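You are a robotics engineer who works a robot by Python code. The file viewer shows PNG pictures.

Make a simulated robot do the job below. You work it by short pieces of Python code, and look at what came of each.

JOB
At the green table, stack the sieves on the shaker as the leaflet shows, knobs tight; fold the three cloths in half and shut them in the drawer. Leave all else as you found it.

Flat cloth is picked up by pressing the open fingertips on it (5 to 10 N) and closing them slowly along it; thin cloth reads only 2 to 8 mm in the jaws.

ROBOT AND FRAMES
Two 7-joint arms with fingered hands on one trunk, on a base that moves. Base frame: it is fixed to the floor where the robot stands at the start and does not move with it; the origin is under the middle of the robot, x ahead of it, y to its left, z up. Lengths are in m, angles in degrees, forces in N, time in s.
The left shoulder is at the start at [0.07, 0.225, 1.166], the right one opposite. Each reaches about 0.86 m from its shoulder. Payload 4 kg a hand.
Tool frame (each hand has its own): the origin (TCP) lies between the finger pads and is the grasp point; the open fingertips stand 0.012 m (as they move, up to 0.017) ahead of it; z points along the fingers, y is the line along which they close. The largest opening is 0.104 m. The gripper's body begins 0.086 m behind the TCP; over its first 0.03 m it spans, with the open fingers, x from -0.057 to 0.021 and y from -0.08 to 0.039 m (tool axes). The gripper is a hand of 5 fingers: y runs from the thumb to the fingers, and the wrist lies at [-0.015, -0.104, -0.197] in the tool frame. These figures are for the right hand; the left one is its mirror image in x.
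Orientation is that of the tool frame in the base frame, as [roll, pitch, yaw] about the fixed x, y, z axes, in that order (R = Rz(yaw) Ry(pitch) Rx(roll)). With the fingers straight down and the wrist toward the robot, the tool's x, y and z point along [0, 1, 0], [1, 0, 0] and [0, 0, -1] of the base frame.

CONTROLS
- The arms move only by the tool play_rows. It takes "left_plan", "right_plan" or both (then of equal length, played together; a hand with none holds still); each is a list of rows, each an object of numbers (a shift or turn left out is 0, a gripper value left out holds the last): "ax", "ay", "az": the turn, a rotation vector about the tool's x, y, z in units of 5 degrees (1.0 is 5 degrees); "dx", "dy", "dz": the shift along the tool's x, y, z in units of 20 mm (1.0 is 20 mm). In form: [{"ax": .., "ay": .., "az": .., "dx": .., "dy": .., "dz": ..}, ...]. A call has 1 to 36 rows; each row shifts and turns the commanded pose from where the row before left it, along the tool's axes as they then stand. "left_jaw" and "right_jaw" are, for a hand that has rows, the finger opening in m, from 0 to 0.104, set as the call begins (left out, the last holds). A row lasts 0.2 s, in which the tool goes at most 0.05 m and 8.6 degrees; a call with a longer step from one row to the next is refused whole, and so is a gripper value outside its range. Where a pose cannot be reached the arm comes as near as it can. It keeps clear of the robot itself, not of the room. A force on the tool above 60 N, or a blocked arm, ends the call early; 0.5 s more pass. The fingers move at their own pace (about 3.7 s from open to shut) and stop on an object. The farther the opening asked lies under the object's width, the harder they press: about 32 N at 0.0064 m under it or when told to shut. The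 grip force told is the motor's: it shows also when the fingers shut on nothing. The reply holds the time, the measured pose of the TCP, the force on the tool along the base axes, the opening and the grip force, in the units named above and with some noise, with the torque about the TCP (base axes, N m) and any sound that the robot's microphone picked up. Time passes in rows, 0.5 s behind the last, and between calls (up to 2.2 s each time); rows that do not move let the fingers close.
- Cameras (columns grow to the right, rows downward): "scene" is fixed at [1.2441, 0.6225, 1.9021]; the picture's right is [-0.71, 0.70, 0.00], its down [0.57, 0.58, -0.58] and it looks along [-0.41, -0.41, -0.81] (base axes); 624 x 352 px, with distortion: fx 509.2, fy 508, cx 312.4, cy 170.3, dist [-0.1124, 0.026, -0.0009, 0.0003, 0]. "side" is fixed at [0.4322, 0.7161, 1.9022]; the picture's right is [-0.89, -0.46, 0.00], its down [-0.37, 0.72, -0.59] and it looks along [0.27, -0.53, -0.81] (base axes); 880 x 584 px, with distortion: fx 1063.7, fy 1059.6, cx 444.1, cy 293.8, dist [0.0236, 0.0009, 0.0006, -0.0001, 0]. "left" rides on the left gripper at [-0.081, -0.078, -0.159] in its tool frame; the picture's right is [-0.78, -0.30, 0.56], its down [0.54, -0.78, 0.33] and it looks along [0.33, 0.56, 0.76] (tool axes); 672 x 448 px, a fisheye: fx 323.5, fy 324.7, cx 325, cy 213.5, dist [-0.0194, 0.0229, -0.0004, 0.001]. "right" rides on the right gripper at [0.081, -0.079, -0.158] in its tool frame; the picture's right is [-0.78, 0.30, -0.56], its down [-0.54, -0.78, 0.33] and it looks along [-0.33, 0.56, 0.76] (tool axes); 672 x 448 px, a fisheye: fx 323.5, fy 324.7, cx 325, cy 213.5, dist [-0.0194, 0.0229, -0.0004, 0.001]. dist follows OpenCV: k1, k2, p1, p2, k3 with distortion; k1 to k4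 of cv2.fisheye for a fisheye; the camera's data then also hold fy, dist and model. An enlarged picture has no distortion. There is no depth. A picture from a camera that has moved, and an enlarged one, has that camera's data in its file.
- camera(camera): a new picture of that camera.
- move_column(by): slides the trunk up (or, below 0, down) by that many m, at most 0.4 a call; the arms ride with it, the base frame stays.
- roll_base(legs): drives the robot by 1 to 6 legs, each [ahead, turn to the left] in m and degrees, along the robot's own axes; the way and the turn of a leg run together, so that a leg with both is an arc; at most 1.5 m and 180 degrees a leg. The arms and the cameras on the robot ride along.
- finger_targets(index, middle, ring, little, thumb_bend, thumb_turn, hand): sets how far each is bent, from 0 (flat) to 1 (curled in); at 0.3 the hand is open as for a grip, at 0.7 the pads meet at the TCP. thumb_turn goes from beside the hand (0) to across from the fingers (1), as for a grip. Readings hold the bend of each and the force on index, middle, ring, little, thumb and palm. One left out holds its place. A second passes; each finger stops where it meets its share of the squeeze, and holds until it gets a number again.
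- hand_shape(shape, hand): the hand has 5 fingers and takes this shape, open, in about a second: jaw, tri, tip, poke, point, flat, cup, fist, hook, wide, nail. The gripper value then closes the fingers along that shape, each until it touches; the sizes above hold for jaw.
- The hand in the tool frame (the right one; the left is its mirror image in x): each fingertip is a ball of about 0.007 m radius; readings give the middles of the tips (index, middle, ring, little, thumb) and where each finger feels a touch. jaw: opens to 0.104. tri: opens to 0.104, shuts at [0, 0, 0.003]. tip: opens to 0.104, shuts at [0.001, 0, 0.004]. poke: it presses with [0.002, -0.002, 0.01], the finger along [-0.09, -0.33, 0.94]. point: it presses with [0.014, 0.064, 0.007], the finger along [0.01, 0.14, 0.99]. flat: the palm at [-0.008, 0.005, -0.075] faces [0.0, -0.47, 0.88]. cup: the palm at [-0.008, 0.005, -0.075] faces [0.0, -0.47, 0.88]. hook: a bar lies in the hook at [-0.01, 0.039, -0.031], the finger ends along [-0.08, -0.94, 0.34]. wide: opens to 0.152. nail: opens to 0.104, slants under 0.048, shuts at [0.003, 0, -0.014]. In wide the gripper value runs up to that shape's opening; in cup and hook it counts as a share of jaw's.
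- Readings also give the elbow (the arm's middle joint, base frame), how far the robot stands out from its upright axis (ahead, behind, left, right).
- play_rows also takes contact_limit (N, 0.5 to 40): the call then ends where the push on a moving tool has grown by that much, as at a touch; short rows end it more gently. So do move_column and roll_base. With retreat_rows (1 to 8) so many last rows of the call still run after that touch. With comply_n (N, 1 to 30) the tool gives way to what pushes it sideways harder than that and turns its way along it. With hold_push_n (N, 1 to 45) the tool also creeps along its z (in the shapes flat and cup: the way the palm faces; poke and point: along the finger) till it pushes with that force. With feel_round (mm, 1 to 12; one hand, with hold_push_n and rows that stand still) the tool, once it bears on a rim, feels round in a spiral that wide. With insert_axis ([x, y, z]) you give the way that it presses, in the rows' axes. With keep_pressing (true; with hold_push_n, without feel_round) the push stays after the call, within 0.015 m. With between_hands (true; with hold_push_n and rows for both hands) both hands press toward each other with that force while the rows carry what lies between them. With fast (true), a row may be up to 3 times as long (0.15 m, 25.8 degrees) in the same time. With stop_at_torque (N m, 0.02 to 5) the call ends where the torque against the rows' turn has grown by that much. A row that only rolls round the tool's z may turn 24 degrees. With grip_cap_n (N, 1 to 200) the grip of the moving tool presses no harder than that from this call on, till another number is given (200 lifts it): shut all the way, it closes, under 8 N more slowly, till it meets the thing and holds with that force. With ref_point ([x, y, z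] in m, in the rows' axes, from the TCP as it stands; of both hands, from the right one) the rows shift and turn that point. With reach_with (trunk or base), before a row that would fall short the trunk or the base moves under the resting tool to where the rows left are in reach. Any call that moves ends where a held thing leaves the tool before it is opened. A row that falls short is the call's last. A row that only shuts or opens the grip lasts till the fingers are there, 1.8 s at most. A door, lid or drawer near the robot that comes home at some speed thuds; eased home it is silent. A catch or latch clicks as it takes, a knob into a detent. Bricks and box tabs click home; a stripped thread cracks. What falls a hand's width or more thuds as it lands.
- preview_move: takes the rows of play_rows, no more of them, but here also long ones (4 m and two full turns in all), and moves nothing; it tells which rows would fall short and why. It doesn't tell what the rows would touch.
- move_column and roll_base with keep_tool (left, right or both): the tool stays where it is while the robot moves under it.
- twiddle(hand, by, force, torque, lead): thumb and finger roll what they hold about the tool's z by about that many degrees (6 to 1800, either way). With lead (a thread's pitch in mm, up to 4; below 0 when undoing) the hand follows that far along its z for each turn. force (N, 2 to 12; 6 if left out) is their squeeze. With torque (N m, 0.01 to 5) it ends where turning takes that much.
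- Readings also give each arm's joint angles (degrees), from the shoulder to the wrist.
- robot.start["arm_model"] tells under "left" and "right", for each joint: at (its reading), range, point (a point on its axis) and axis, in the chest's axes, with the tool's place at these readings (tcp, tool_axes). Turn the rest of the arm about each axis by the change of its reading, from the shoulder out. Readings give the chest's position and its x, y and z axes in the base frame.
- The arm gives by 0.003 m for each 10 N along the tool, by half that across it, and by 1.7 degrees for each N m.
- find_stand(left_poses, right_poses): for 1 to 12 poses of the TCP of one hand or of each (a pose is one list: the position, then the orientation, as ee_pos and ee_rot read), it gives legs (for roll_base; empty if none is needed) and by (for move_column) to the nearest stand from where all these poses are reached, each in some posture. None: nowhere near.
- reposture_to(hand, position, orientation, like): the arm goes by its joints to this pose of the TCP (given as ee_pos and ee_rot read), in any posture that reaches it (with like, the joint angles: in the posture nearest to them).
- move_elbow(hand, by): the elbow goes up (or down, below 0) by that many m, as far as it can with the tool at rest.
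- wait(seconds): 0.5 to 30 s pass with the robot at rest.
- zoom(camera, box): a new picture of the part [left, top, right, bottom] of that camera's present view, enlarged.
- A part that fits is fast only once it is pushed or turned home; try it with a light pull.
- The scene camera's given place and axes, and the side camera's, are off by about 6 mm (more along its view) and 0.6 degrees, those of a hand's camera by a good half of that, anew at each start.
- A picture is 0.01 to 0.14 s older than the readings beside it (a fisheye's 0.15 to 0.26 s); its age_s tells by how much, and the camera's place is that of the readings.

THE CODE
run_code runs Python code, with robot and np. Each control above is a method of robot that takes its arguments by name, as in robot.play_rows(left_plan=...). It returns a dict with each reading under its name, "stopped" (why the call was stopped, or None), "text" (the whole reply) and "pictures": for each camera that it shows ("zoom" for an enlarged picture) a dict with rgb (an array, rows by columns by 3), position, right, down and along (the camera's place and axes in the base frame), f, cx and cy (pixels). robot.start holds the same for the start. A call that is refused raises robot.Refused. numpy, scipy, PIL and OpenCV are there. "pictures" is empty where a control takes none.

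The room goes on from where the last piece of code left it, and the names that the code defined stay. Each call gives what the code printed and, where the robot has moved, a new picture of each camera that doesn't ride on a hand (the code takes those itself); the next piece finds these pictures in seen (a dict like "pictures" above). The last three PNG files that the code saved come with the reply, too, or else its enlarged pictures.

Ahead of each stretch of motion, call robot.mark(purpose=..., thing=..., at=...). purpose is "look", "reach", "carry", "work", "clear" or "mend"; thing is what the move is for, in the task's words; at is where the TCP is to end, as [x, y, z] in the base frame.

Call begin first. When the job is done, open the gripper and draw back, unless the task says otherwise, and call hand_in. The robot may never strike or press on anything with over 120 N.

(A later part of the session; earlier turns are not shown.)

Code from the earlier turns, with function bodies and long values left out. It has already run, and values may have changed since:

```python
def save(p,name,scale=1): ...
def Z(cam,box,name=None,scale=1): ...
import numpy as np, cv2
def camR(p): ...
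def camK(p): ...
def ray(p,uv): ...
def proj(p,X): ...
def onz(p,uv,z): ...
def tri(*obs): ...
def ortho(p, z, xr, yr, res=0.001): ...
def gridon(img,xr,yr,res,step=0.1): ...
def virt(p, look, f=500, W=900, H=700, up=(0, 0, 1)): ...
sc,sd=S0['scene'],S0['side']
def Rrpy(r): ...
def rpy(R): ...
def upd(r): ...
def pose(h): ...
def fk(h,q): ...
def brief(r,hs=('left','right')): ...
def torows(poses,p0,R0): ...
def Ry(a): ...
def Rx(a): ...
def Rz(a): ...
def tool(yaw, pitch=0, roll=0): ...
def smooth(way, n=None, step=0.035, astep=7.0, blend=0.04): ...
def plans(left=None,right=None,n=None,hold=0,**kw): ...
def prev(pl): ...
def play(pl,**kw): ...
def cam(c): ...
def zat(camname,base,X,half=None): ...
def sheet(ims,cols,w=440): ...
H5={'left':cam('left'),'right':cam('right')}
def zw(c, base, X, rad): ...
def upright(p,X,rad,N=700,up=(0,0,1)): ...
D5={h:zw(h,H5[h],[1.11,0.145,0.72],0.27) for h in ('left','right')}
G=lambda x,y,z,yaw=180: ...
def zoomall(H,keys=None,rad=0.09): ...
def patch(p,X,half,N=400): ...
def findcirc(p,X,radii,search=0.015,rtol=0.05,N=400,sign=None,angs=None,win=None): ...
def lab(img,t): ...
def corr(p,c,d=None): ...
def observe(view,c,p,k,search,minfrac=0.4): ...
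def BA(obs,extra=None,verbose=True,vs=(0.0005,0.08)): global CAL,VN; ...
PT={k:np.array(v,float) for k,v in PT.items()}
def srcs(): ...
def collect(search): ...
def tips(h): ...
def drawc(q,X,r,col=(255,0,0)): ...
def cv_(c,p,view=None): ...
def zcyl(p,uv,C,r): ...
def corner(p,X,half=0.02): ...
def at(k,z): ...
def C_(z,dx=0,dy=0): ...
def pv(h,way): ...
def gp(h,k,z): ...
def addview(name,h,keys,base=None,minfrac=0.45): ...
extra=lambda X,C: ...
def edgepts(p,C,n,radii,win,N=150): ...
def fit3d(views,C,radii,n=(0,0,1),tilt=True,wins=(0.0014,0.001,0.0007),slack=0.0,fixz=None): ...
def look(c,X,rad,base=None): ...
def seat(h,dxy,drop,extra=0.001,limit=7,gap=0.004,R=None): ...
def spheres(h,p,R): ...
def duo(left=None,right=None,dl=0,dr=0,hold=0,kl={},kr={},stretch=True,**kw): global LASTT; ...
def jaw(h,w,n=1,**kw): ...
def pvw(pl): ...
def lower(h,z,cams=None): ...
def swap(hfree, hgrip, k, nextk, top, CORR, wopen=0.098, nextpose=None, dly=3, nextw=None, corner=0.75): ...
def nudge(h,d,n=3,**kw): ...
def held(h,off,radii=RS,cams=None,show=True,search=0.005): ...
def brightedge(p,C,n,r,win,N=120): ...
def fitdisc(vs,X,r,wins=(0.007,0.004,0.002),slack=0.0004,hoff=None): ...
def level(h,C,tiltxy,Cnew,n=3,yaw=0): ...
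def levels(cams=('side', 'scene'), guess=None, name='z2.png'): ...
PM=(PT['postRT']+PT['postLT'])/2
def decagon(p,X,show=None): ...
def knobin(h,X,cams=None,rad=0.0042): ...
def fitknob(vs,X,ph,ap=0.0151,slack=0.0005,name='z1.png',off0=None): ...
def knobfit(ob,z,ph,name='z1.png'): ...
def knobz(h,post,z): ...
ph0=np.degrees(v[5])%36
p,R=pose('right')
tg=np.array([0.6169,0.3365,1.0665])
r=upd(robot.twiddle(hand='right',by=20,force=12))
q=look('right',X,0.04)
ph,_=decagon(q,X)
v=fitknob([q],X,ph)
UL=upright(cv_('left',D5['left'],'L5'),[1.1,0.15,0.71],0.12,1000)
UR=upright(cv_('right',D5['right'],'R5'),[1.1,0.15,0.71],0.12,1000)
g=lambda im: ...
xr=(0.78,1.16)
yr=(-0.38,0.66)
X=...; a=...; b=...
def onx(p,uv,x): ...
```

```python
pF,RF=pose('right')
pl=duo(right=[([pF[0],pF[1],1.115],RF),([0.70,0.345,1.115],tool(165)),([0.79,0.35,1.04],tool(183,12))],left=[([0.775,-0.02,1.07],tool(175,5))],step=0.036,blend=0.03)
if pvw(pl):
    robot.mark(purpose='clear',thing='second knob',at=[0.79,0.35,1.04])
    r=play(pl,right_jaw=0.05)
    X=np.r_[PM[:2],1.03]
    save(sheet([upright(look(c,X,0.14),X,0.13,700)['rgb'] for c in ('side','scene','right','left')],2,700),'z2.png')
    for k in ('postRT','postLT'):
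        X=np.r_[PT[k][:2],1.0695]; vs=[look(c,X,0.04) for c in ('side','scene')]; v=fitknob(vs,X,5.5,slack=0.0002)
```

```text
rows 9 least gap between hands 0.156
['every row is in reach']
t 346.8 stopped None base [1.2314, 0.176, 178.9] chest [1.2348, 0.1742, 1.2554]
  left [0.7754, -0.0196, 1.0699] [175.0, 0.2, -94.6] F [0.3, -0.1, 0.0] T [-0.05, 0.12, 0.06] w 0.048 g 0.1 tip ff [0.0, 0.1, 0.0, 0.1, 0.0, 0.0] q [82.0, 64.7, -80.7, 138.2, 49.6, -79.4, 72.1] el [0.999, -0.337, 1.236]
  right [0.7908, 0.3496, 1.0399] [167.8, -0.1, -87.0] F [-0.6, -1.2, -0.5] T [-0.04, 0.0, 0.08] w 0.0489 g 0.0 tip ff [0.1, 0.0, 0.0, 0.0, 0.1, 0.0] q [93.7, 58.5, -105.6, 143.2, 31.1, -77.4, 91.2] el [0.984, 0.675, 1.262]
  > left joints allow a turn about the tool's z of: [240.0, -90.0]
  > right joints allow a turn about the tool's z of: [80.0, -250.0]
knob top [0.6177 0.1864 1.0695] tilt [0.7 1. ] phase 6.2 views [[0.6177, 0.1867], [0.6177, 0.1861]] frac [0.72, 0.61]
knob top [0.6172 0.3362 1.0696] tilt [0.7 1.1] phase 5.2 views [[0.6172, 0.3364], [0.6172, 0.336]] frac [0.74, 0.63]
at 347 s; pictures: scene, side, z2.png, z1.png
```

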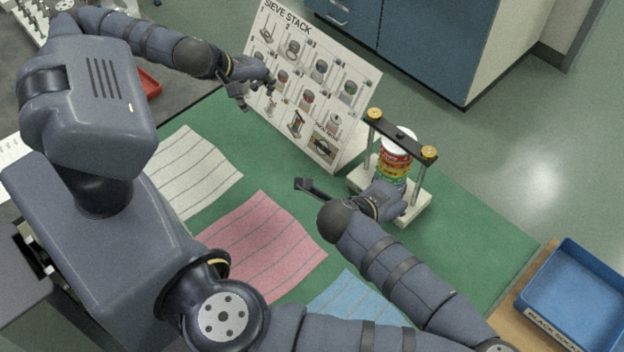

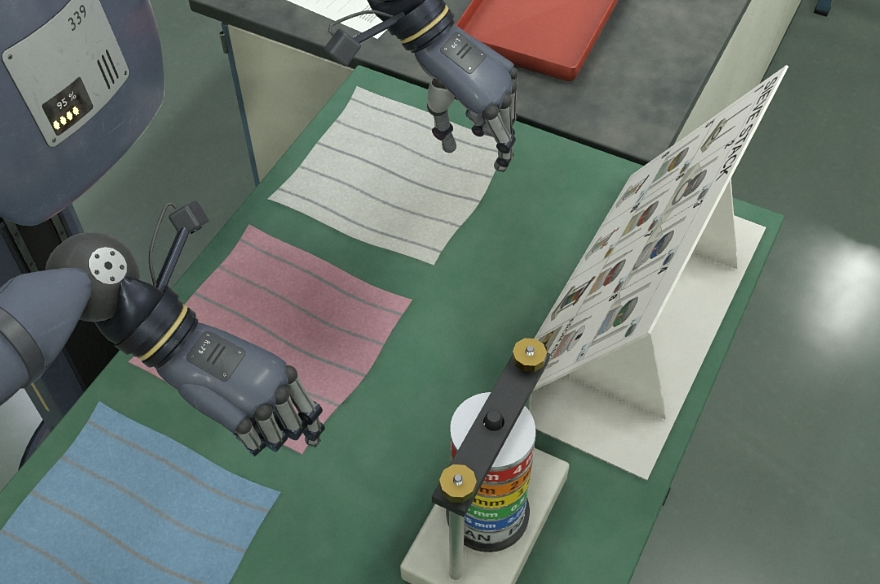

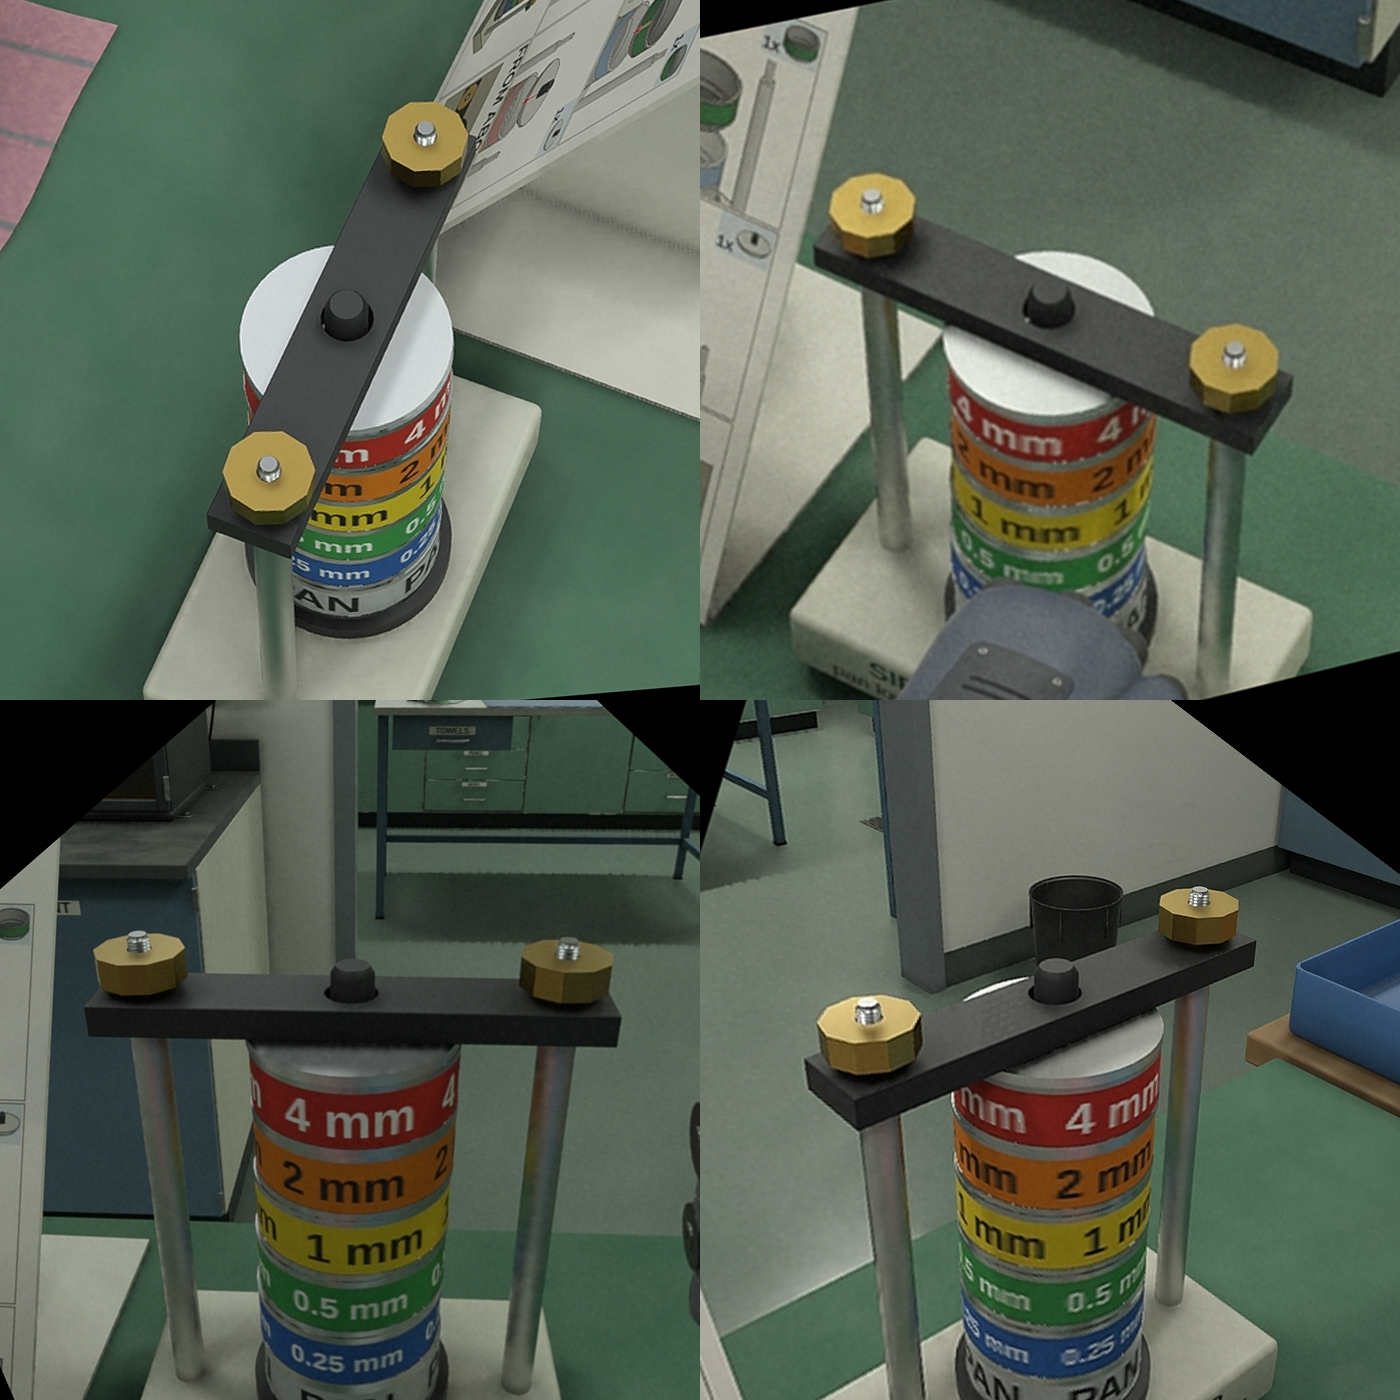

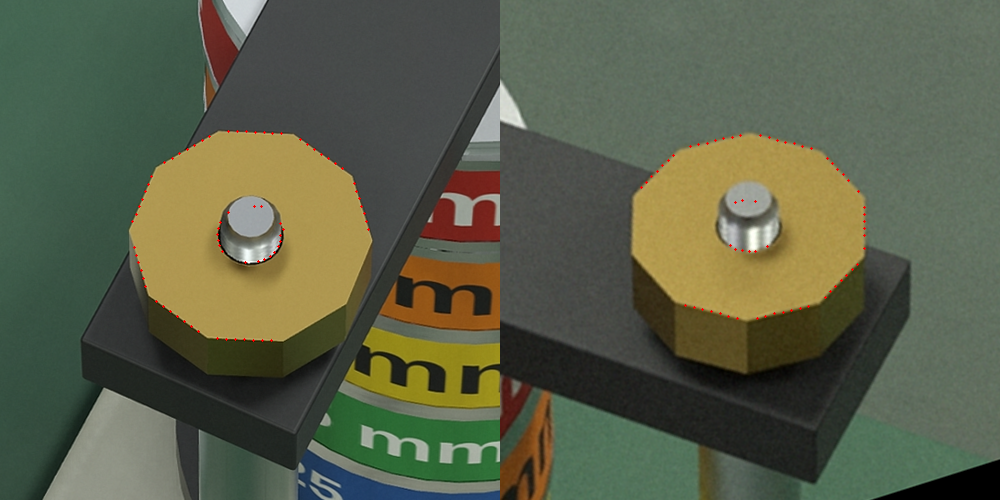

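```python
robot.mark(purpose='reach',thing='drawer handle',at=[1.10,0.135,0.706])
r=upd(robot.roll_base(legs=[[-0.51,0.6]])); brief(r)
r=upd(robot.move_column(by=-0.17)); brief(r)
r=upd(robot.hand_shape(shape='jaw',hand='right'))
H10={'left':cam('left'),'right':cam('right')}
save(np.hstack([H10['left']['rgb'],H10['right']['rgb']]),'z1.png')
HB=np.array([1.110,0.148,0.706])
U10={h:upright(look(h,HB,0.13,H10[h]),HB,0.12,900) for h in H10}
save(np.hstack([g(U10[h]['rgb']) for h in H10]),'z2.png')
```

```text
t 350.1 stopped None base [1.7353, 0.168, 179.1] chest [1.7337, 0.1665, 1.2554]
  left [1.2741, -0.0276, 1.0706] [174.9, 0.2, -94.5] F [0.7, -1.2, 1.3] T [0.07, 0.11, -0.05] w 0.048 g 0.1 tip ff [0.1, 0.0, 0.0, 0.1, 0.0, 0.0] q [82.0, 64.7, -80.7, 138.2, 49.7, -79.4, 72.1] el [1.497, -0.345, 1.236]
  right [1.2888, 0.3419, 1.0405] [167.9, -0.1, -87.1] F [0.3, -0.8, -0.5] T [-0.05, -0.02, -0.15] w 0.0489 g 0.1 tip ff [0.0, 0.0, 0.1, 0.0, 0.0, 0.0] q [93.8, 58.4, -105.6, 143.0, 31.4, -77.4, 91.1] el [1.481, 0.667, 1.263]
t 352.8 stopped None base [1.7353, 0.168, 179.1] chest [1.7327, 0.1666, 1.0854]
  left [1.2734, -0.0273, 0.9009] [174.9, 0.2, -94.5] F [0.1, -0.8, -0.1] T [-0.04, 0.09, 0.03] w 0.048 g 0.2 tip ff [0.0, 0.0, 0.0, 0.0, 0.0, 0.1] q [82.1, 64.6, -80.7, 138.2, 49.8, -79.5, 72.1] el [1.497, -0.3451, 1.067]
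  right [1.2881, 0.3421, 0.8709] [167.9, -0.1, -87.1] F [1.6, -1.0, 0.2] T [0.03, 0.13, -0.05] w 0.0489 g 0.1 tip ff [0.1, 0.0, 0.0, 0.0, 0.0, 0.0] q [93.7, 58.5, -105.3, 143.1, 31.5, -77.5, 91.0] el [1.482, 0.667, 1.092]
at 354 s; pictures: scene, side, z1.png, z2.png
```

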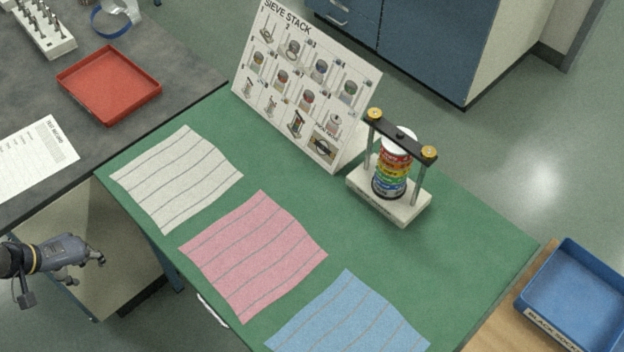

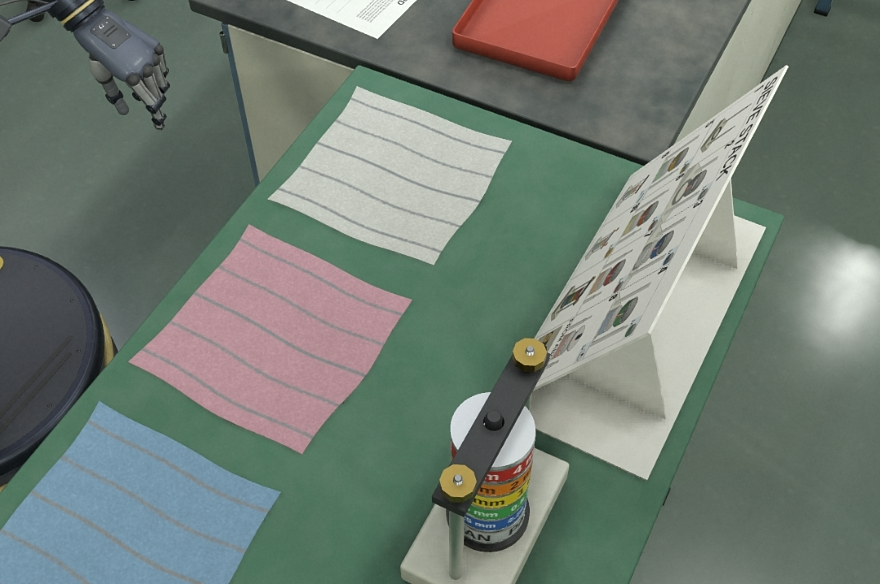

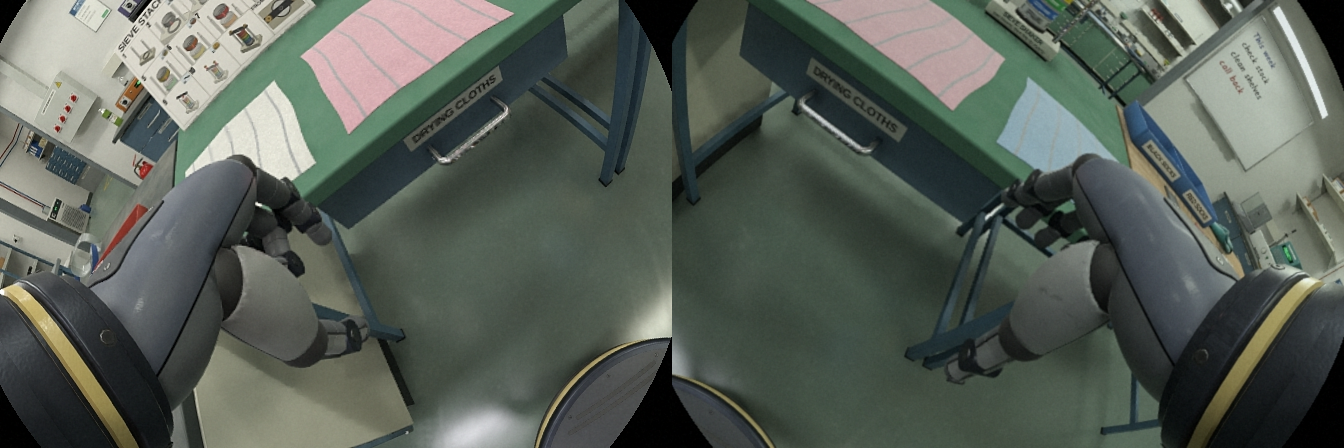

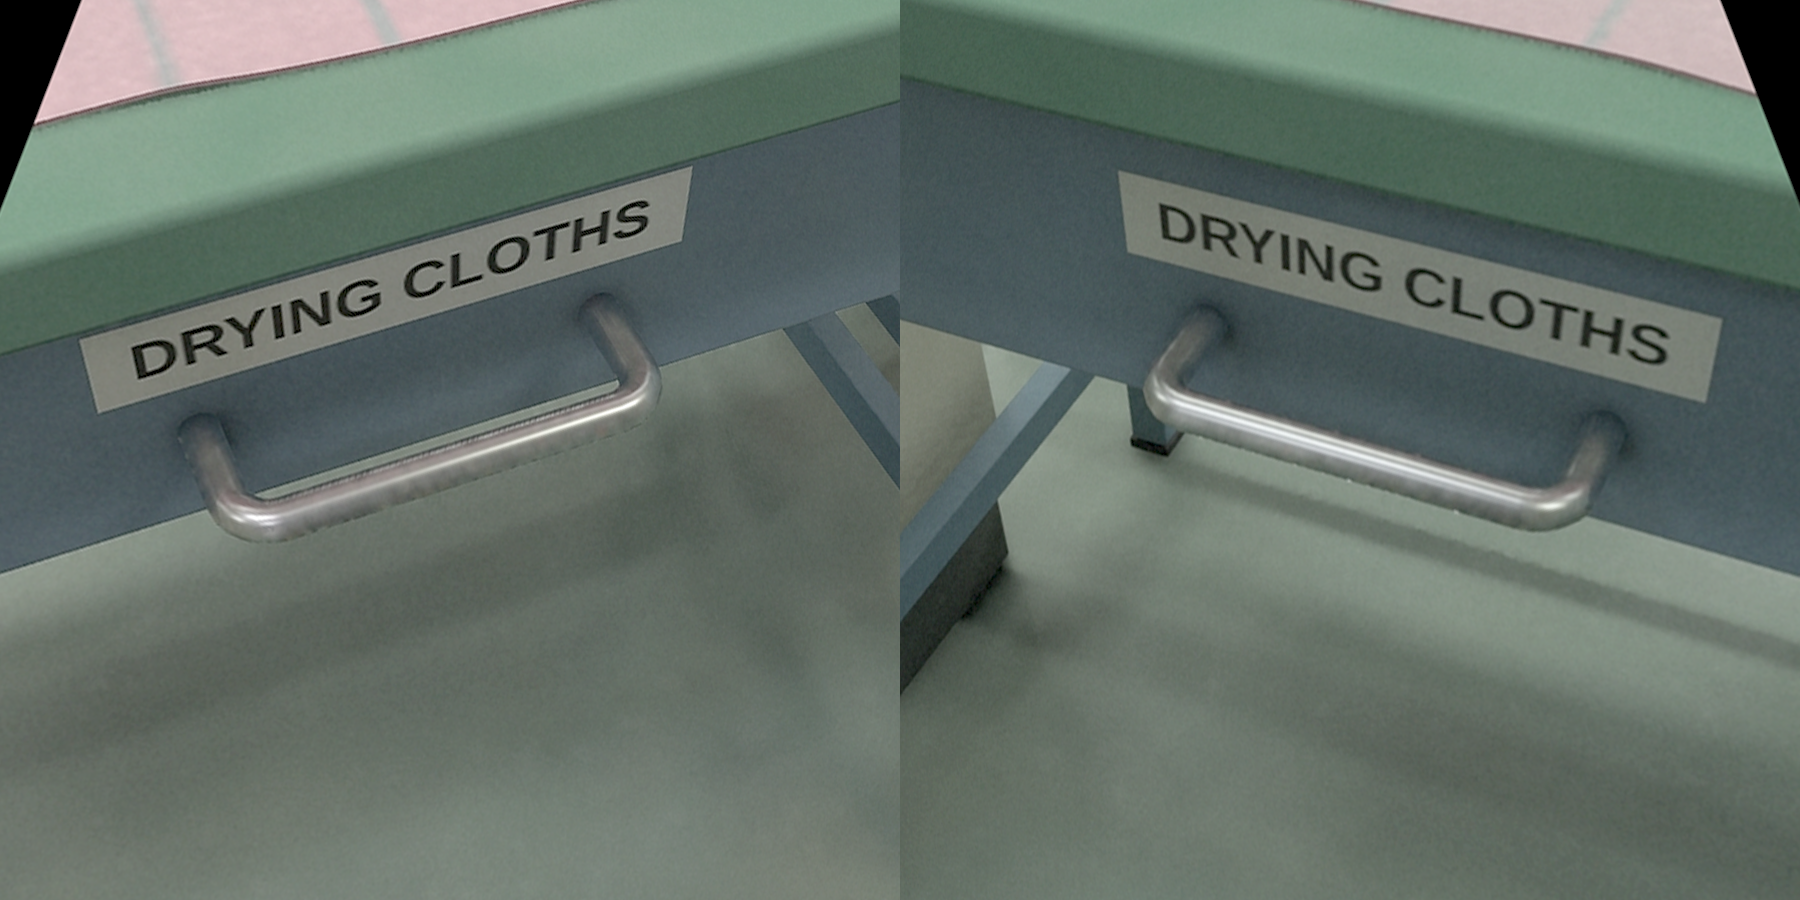

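```python
for n,a,b in [('labTL',(79,340),(218,171)),('labBL',(98,414),(228,252)),('labTR',(692,166),(822,317)),('labBR',(683,240),(806,403)),('rootL',(200,433),(308,322)),('rootR',(600,310),(706,430))]:
    X,e=tri((U10['left'],a),(U10['right'],b)); print(n,X,np.round(e,4))
for z in (0.706,0.709): print(onz(U10['left'],(450,465),z),onz(U10['right'],(450,457),z),onz(UL,(500,547),z))
print('front bottom',onx(U10['right'],(100,347),1.073),onx(U10['left'],(100,541),1.073),'table under',onx(U10['right'],(450,182),1.118))
RH=tool(184,72)
gripP=np.array([1.099,0.136,0.705])
pre=gripP-RH[:,2]*0.06
pl=duo(right=[([1.235,0.20,0.76],tool(184,52)),(pre,RH),(gripP,RH)],step=0.035,astep=7.5,blend=0.04)
pvw(pl)
print(min(np.hypot(s[0]-1.118,s[2]-0.80)-s[3] for p,R in LASTT['right'] for s in spheres('right',p,R)))
pv('right',LASTT['right']+[(gripP+[0.1*i,0,0],RH) for i in (1,2,3)]+[(gripP+[0.35,0,0],RH)])
```

```text
labTL [1.0751 0.0635 0.7499] [0.0008 0.0008]
labBL [1.0751 0.0636 0.7219] [0.001 0.001]
labTR [1.0754 0.2327 0.7507] [0.0012 0.0012]
labBR [1.0757 0.2332 0.7228] [0.0009 0.0009]
rootL [1.0763 0.0886 0.7044] [0.0012 0.0012]
rootR [1.076  0.2084 0.7045] [0.001 0.001]
[1.1147 0.1461 0.706 ] [1.1125 0.149  0.706 ] [1.1105 0.1481 0.706 ]
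[1.1169 0.1452 0.709 ] [1.1153 0.1502 0.709 ] [1.1122 0.1479 0.709 ]
front bottom [1.073  0.011  0.6685] [1.073  0.0552 0.6656] table under [1.118  0.1513 0.7976]
rows 12 least gap between hands 0.156
['every row is in reach']
-0.0005405119720759688
right ['every row is in reach']
at 357 s; pictures: scene, side
```

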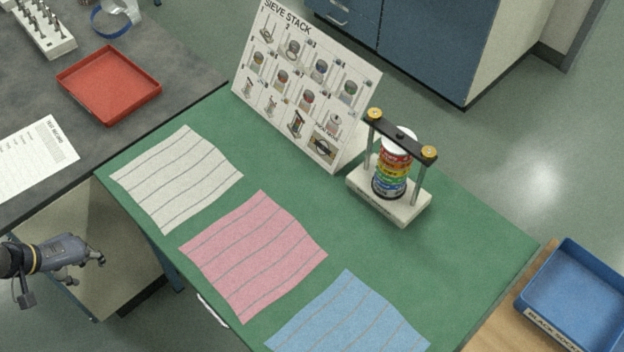

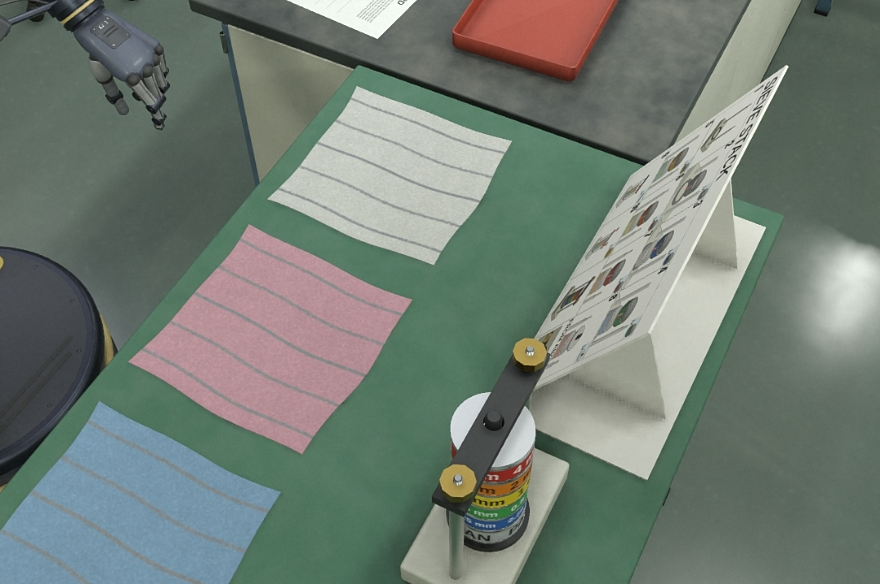

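```python
RH=tool(181,74); gripP=np.array([1.1005,0.136,0.7012]); pre=gripP-RH[:,2]*0.06
pl=duo(right=[([1.235,0.20,0.76],tool(183,52)),(pre,RH),(gripP,RH)],step=0.03,astep=7.0,blend=0.03)
robot.mark(purpose='reach',thing='drawer handle',at=gripP.tolist())
r=play(pl,right_jaw=0.045)
save(np.hstack([upright(look(h,HB,0.1),HB,0.09,700)['rgb'] for h in ('left','right')]),'z2.png')
```

```text
rows 13 least gap between hands 0.155
t 359.6 stopped None base [1.7353, 0.168, 179.1] chest [1.7324, 0.1661, 1.0855]
  right [1.1006, 0.1353, 0.7017] [105.7, 0.0, -88.9] F [1.9, 1.6, -0.4] T [-0.2, -0.03, 0.37] w 0.0453 g 0.0 jaw ff [0.0, 0.1, 0.1, 0.0, 0.1, 0.0] q [46.4, -2.3, -108.7, 47.2, -60.0, -85.0, 134.5] el [1.432, 0.364, 0.854]
  > right joints allow a turn about the tool's z of: [30.0, -210.0]
at 360 s; pictures: scene, side, z2.png
```

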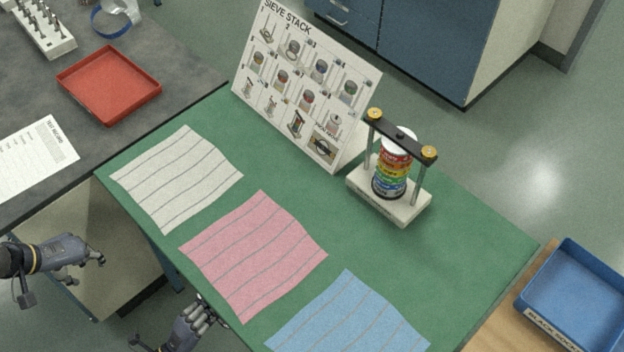

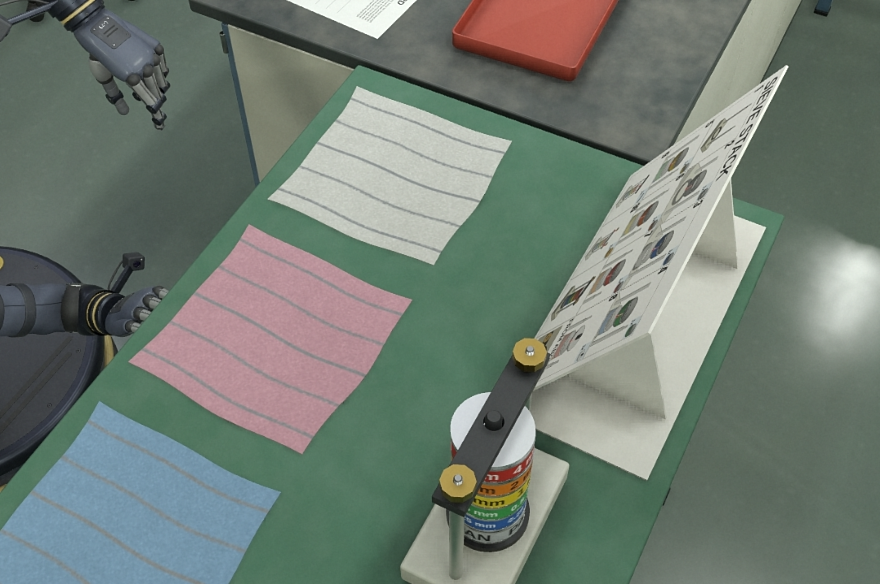

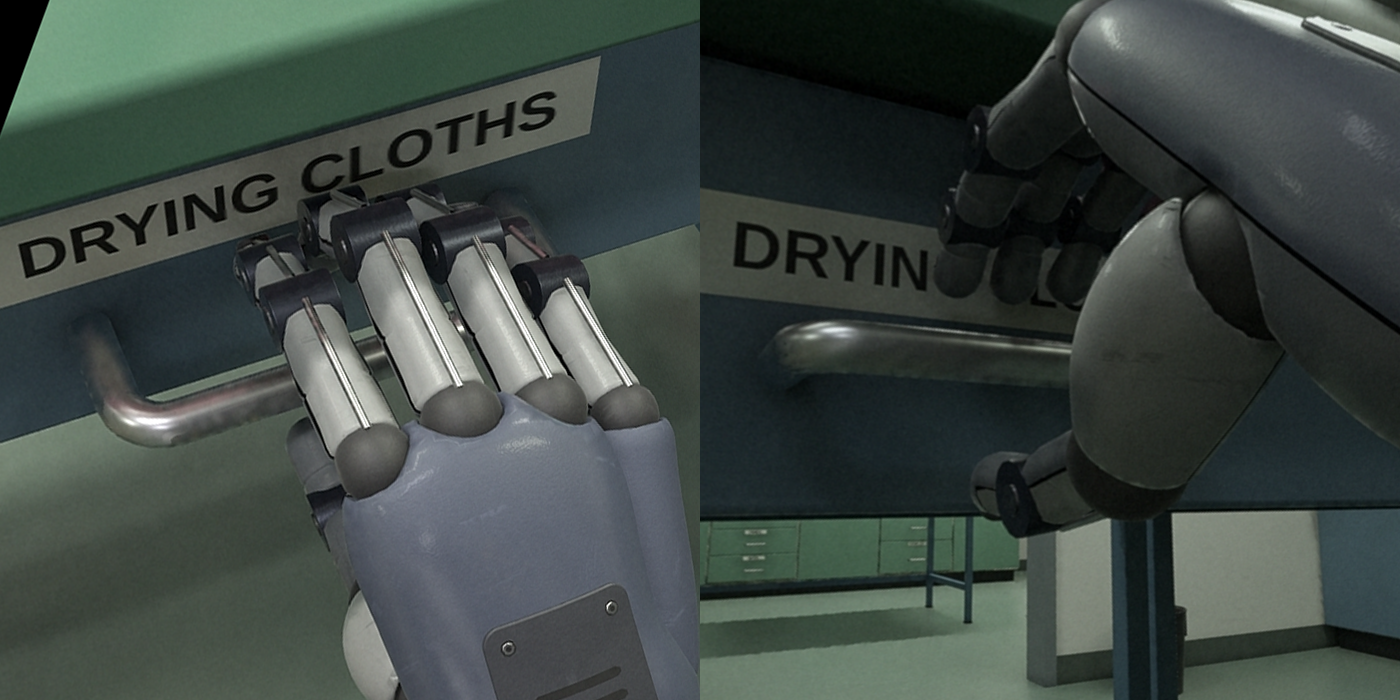

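```python
robot.mark(purpose='reach',thing='drawer handle',at=gripP.tolist())
r=jaw('right',0.0,n=2,grip_cap_n=30); print(r['right_fingertips'])
p,R=pose('right'); xs=np.cumsum([0.004,0.008,0.013,0.018]+[0.022]*6+[0.016,0.009])
way=[(p+[x,0,0],R) for x in xs]
robot.mark(purpose='work',thing='drawer',at=way[-1][0].tolist())
r=play({'right_plan':torows(way,p,R)},comply_n=12); print(r['right_fingertips'])
H11={'left':cam('left'),'right':cam('right')}
save(np.hstack([H11['left']['rgb'],H11['right']['rgb']]),'z1.png',1.3)
```

```text
t 362.2 stopped None base [1.7353, 0.168, 179.1] chest [1.7318, 0.1663, 1.0855]
  right [1.0988, 0.1358, 0.7006] [105.8, 0.3, -89.0] F [-3.2, 0.5, -0.2] T [-0.09, -0.1, 0.4] w 0.0 g 30.1 jaw ff [22.5, 3.9, 2.7, 4.7, 31.3, 0.0] q [46.4, -2.4, -108.7, 46.8, -59.9, -84.7, 134.5] el [1.432, 0.364, 0.854]
  > left_mean force: [0.14, -0.8, 0.44]
  > right_mean force: [0.97, 1.22, 0.07]
  > right_touch: [[0.0074, 0.0044, -0.0104], [-0.0096, -0.0005, -0.0034], [-0.0279, 0.0019, -0.0059], [-0.0429, 0.004, -0.0104], [0.0011, -0.0071, -0.0067]]
  > right joints allow a turn about the tool's z of: [30.0, -210.0]
[[0.0061, 0.0045, 0.0038], [-0.0095, -0.0014, 0.0012], [-0.0276, 0.0027, -0.0011], [-0.0433, 0.0077, -0.0116], [0.0013, -0.0085, 0.0022]]
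t 365.0 stopped None base [1.7353, 0.168, 179.1] chest [1.731, 0.1662, 1.0855]
  right [1.2944, 0.1358, 0.7007] [105.9, 0.4, -88.8] F [-13.7, -0.4, -1.2] T [-0.34, 0.13, 0.34] w 0.0 g 30.3 jaw ff [23.2, 4.5, 3.6, 5.1, 31.3, 0.0] q [35.3, 7.8, -113.2, 80.4, -72.7, -106.0, 113.3] el [1.483, 0.422, 0.8121]
  > right_touch: [[0.0068, 0.0037, -0.0074], [-0.0096, 0.0004, -0.0041], [-0.0286, 0.0019, -0.0048], [-0.0431, 0.004, -0.0114], [0.0016, -0.0074, -0.0071]]
  > right joints allow a turn about the tool's z of: [80.0, -180.0]
[[0.0061, 0.0045, 0.0038], [-0.01, -0.001, 0.0014], [-0.0276, 0.0025, 0.0], [-0.0433, 0.0077, -0.0116], [0.0013, -0.0085, 0.0022]]
at 365 s; pictures: scene, side, z1.png
```

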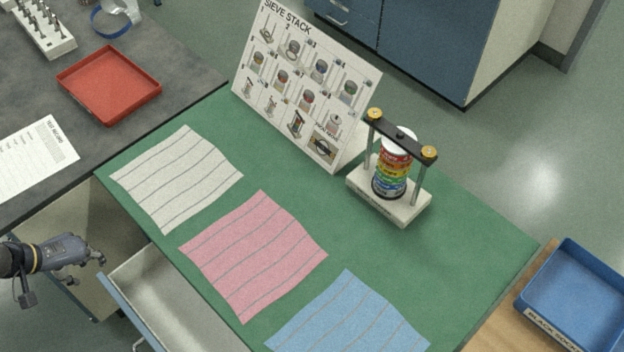

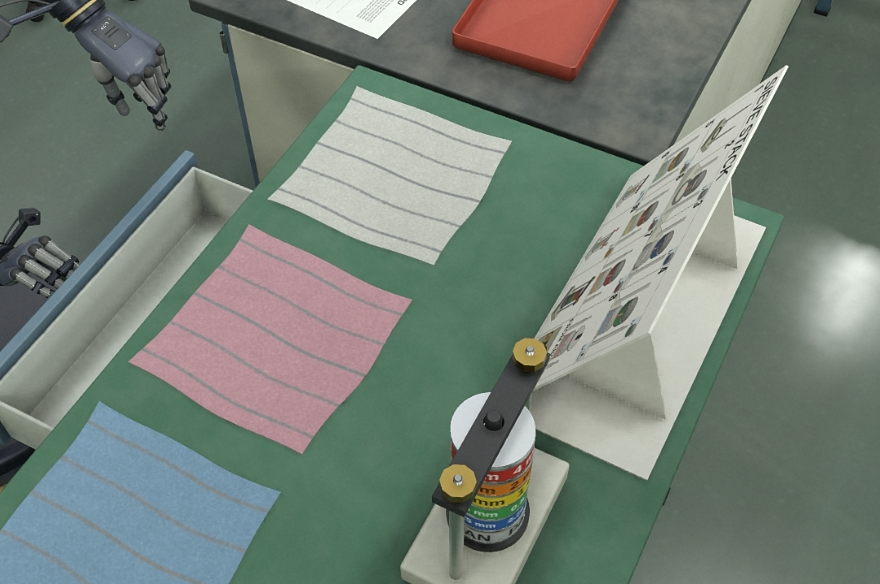

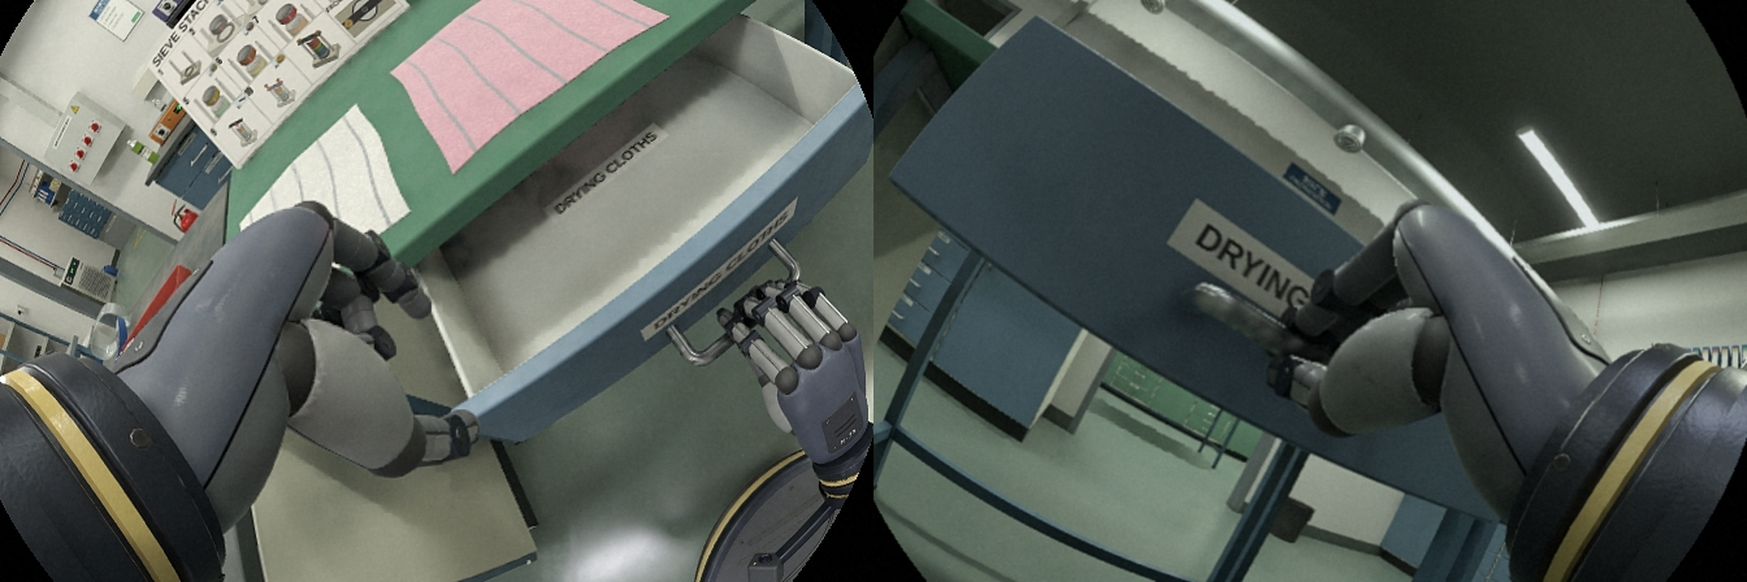

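```python
p,R=pose('right'); xs=np.arange(1,27)*0.005
way=[(p+[x,0,0],R) for x in xs]
pl={'right_plan':torows(way,p,R)}
if pvw(pl):
    robot.mark(purpose='work',thing='drawer',at=way[-1][0].tolist())
    r=play(pl,contact_limit=14); print(r['right_fingertips'])
    H11={'left':cam('left'),'right':cam('right')}
    X=np.array([1.24,0.15,0.72])
    UD={c:upright(look(c,X,0.33,H11.get(c)),X,0.32,900) for c in ('side','left')}
    save(np.hstack([UD[c]['rgb'] for c in UD]),'z2.png')
```

```text
['every row is in reach']
t 370.6 stopped None base [1.7353, 0.168, 179.1] chest [1.7311, 0.1662, 1.0856]
  right [1.4242, 0.1358, 0.7005] [105.9, 0.4, -88.8] F [-13.2, 0.0, -2.0] T [-0.3, 0.22, 0.39] w 0.0 g 30.5 jaw ff [23.4, 4.9, 3.6, 5.2, 31.3, 0.0] q [5.8, 12.9, -94.3, 86.8, -105.2, -96.4, 104.8] el [1.635, 0.447, 0.761]
  > right_touch: [[0.0064, 0.0029, -0.0076], [-0.0086, -0.0001, -0.0038], [-0.0281, 0.0019, -0.0062], [-0.0435, 0.0037, -0.0109], [0.0005, -0.0063, -0.0069]]
  > right joints allow a turn about the tool's z of: [80.0, -180.0]
[[0.0061, 0.0045, 0.0038], [-0.0102, -0.0006, 0.002], [-0.0276, 0.0025, 0.0], [-0.0433, 0.0077, -0.0116], [0.0013, -0.0085, 0.0022]]
at 371 s; pictures: scene, side, z2.png
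```

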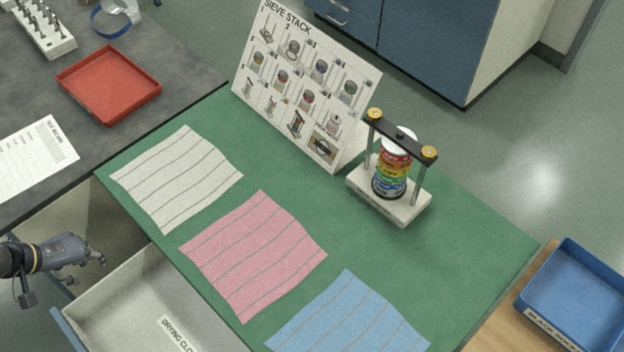

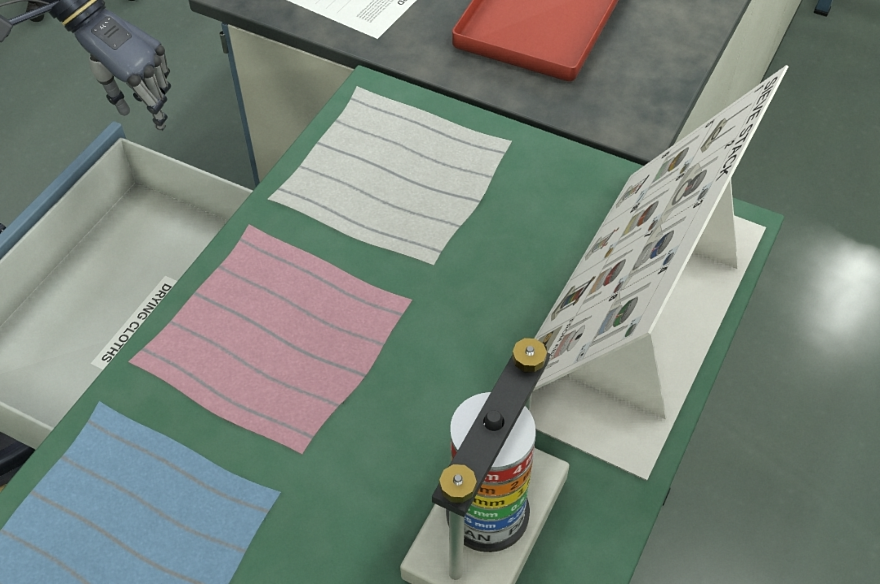

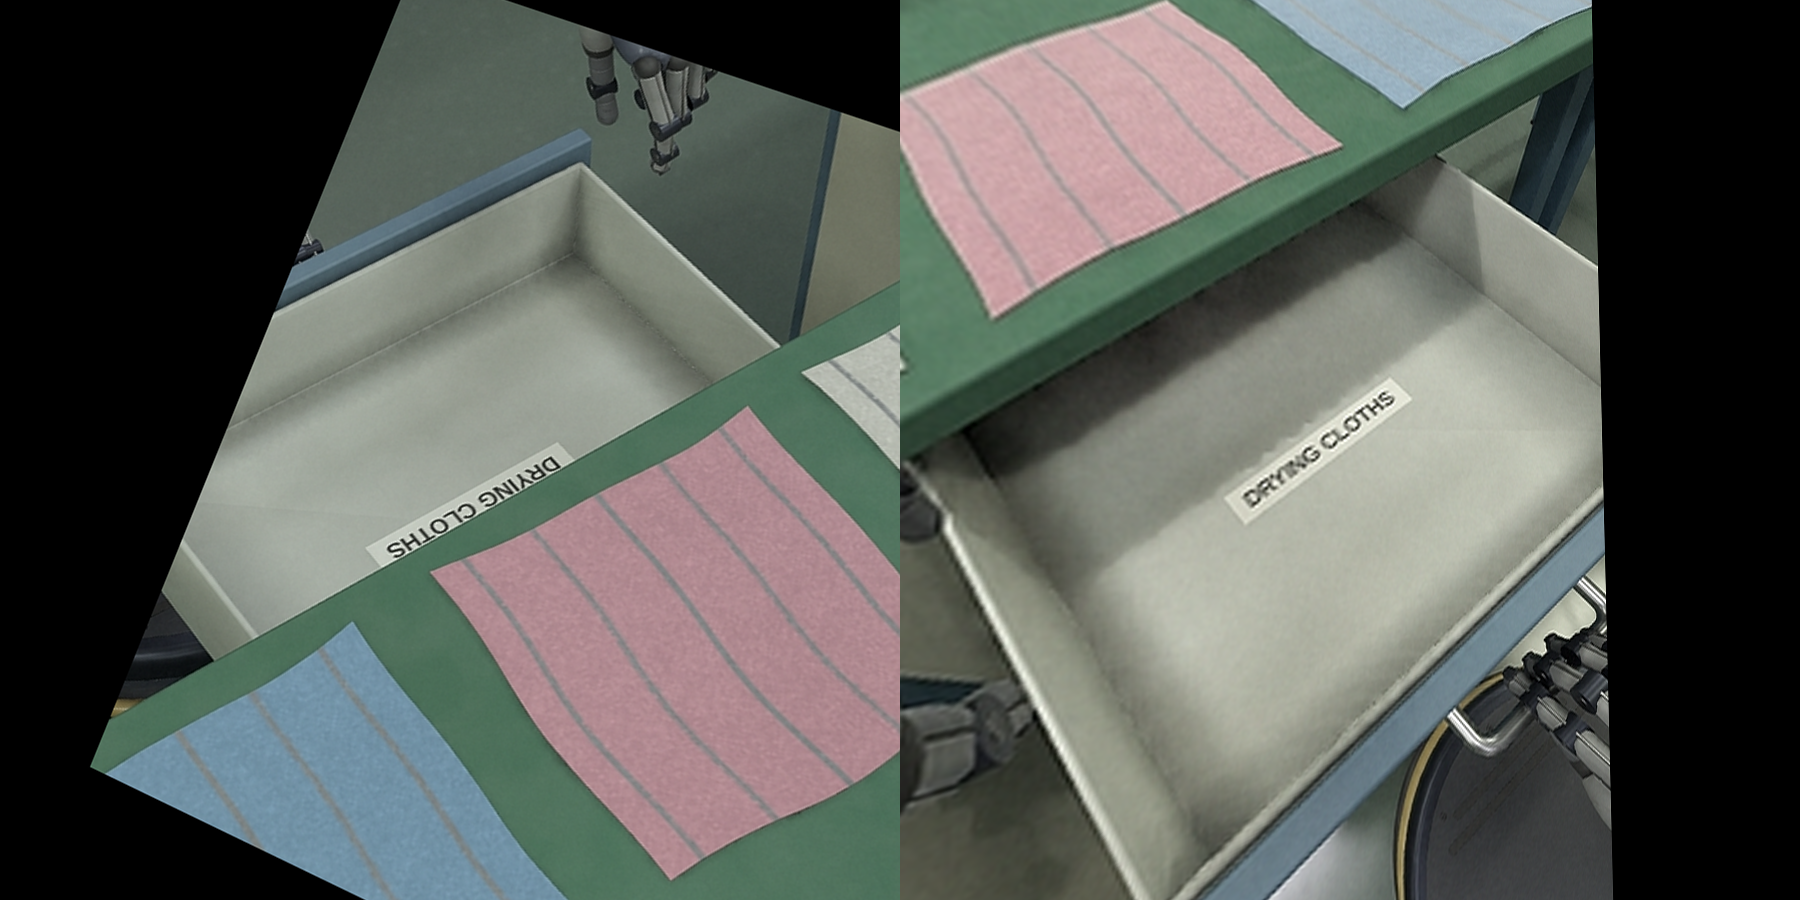

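```python
S,L=UD['side'],UD['left']
for n,a,b in [('label near L',(558,443),(346,524)),('label near R',(366,547),(511,397)),('floor corner',(575,254),(305,862))]:
    X,e=tri((S,a),(L,b)); print(n,X,np.round(e,4))
fz=tri((S,(558,443)),(L,(346,524)))[0][2]
print('floor corner',onz(S,(575,254),fz),'floor side',onz(S,(700,370),fz),onz(L,[(620,327),(160,585),(70,433),(455,208)],fz))
print('wall top',onx(S,(580,167),onz(S,(575,254),fz)[0]),'front top',onx(S,(583,129),1.398),onx(S,(591,138),1.38))
save(g(L['rgb']),'z1.png')
```

```text
label near L [1.2238 0.0642 0.6851] [0.0004 0.0004]
label near R [1.223  0.2323 0.686 ] [0.0014 0.0014]
floor corner [ 1.3726 -0.0661  0.6847] [0.0026 0.0026]
floor corner [ 1.3728 -0.0631  0.6851] floor side [ 1.2203 -0.0664  0.6851] [[ 1.2311  0.3565  0.6851]
 [ 1.1763 -0.0604  0.6851]
 [ 1.0185 -0.0605  0.6851]
 [ 1.0179  0.3451  0.6851]]
wall top [ 1.3728 -0.0627  0.7784] front top [ 1.398  -0.0841  0.7872] [ 1.38   -0.0776  0.7947]
at 371 s; pictures: z1.png
```

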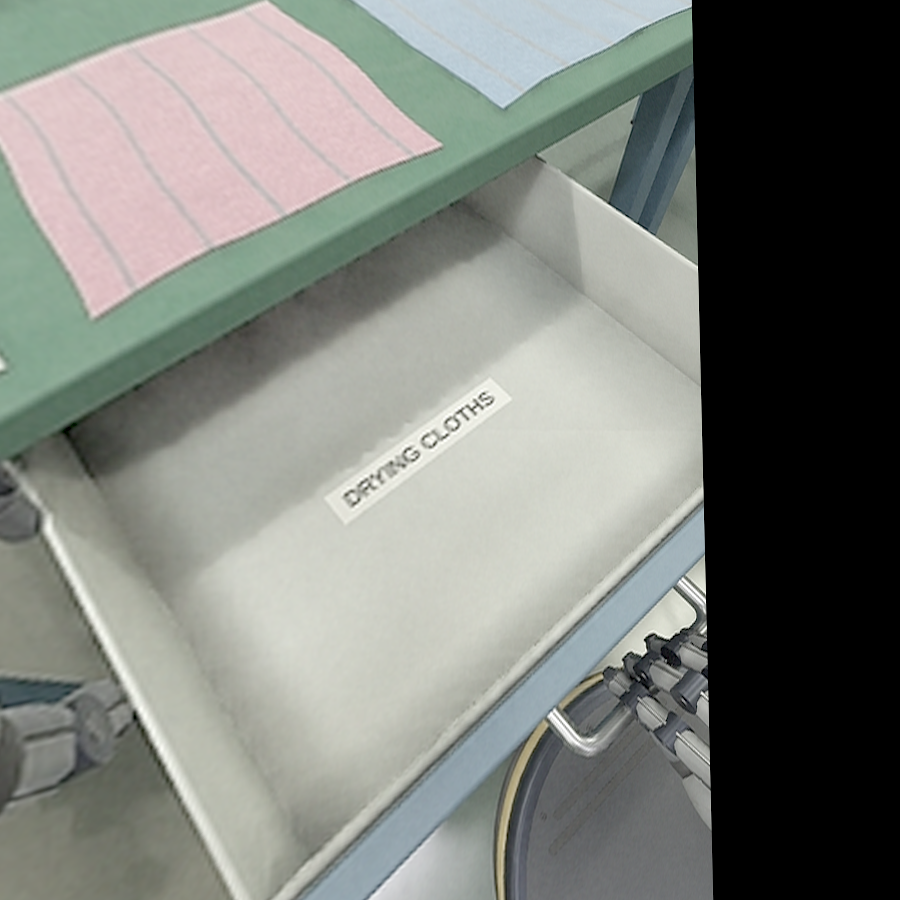

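```python
q=corr(sc,'scene'); U=virt(q,np.array([0,0,0.55])-q['position'],f=2600,W=700,H=800)
for x in (-0.05,0,0.05):
    for y in (-0.07,0.07):
        uv=proj(U,[[x,y,0.15],[x,y,0.9]]); cv2.line(U['rgb'],tuple(uv[0].round().astype(int).tolist()),tuple(uv[1].round().astype(int).tolist()),(255,0,0) if x==0 else ((0,255,0) if x<0 else (255,255,0)),1)
U['rgb']=g(U['rgb']); save(U,'z1.png')
p,R=pose('right')
pl=duo(right=[(p-R[:,2]*0.036,R),([1.465,0.17,0.79],tool(186,55)),([1.36,0.27,0.90],tool(188,12))],step=0.03,blend=0.02)
pvw(pl)
```

```text
rows 12 least gap between hands 0.138
["right hand would fall short: row 6, 7, 8, 9, 10, 11, 12 (row 6: the arm would meet the robot's body; short by 0.003 m and 1.0 degrees; the last pose is in reach with the trunk moved by 0.15 m; with reach_with the robot looks for a place from which the rows are in reach)"]
at 371 s; pictures: scene, side, z1.png
```

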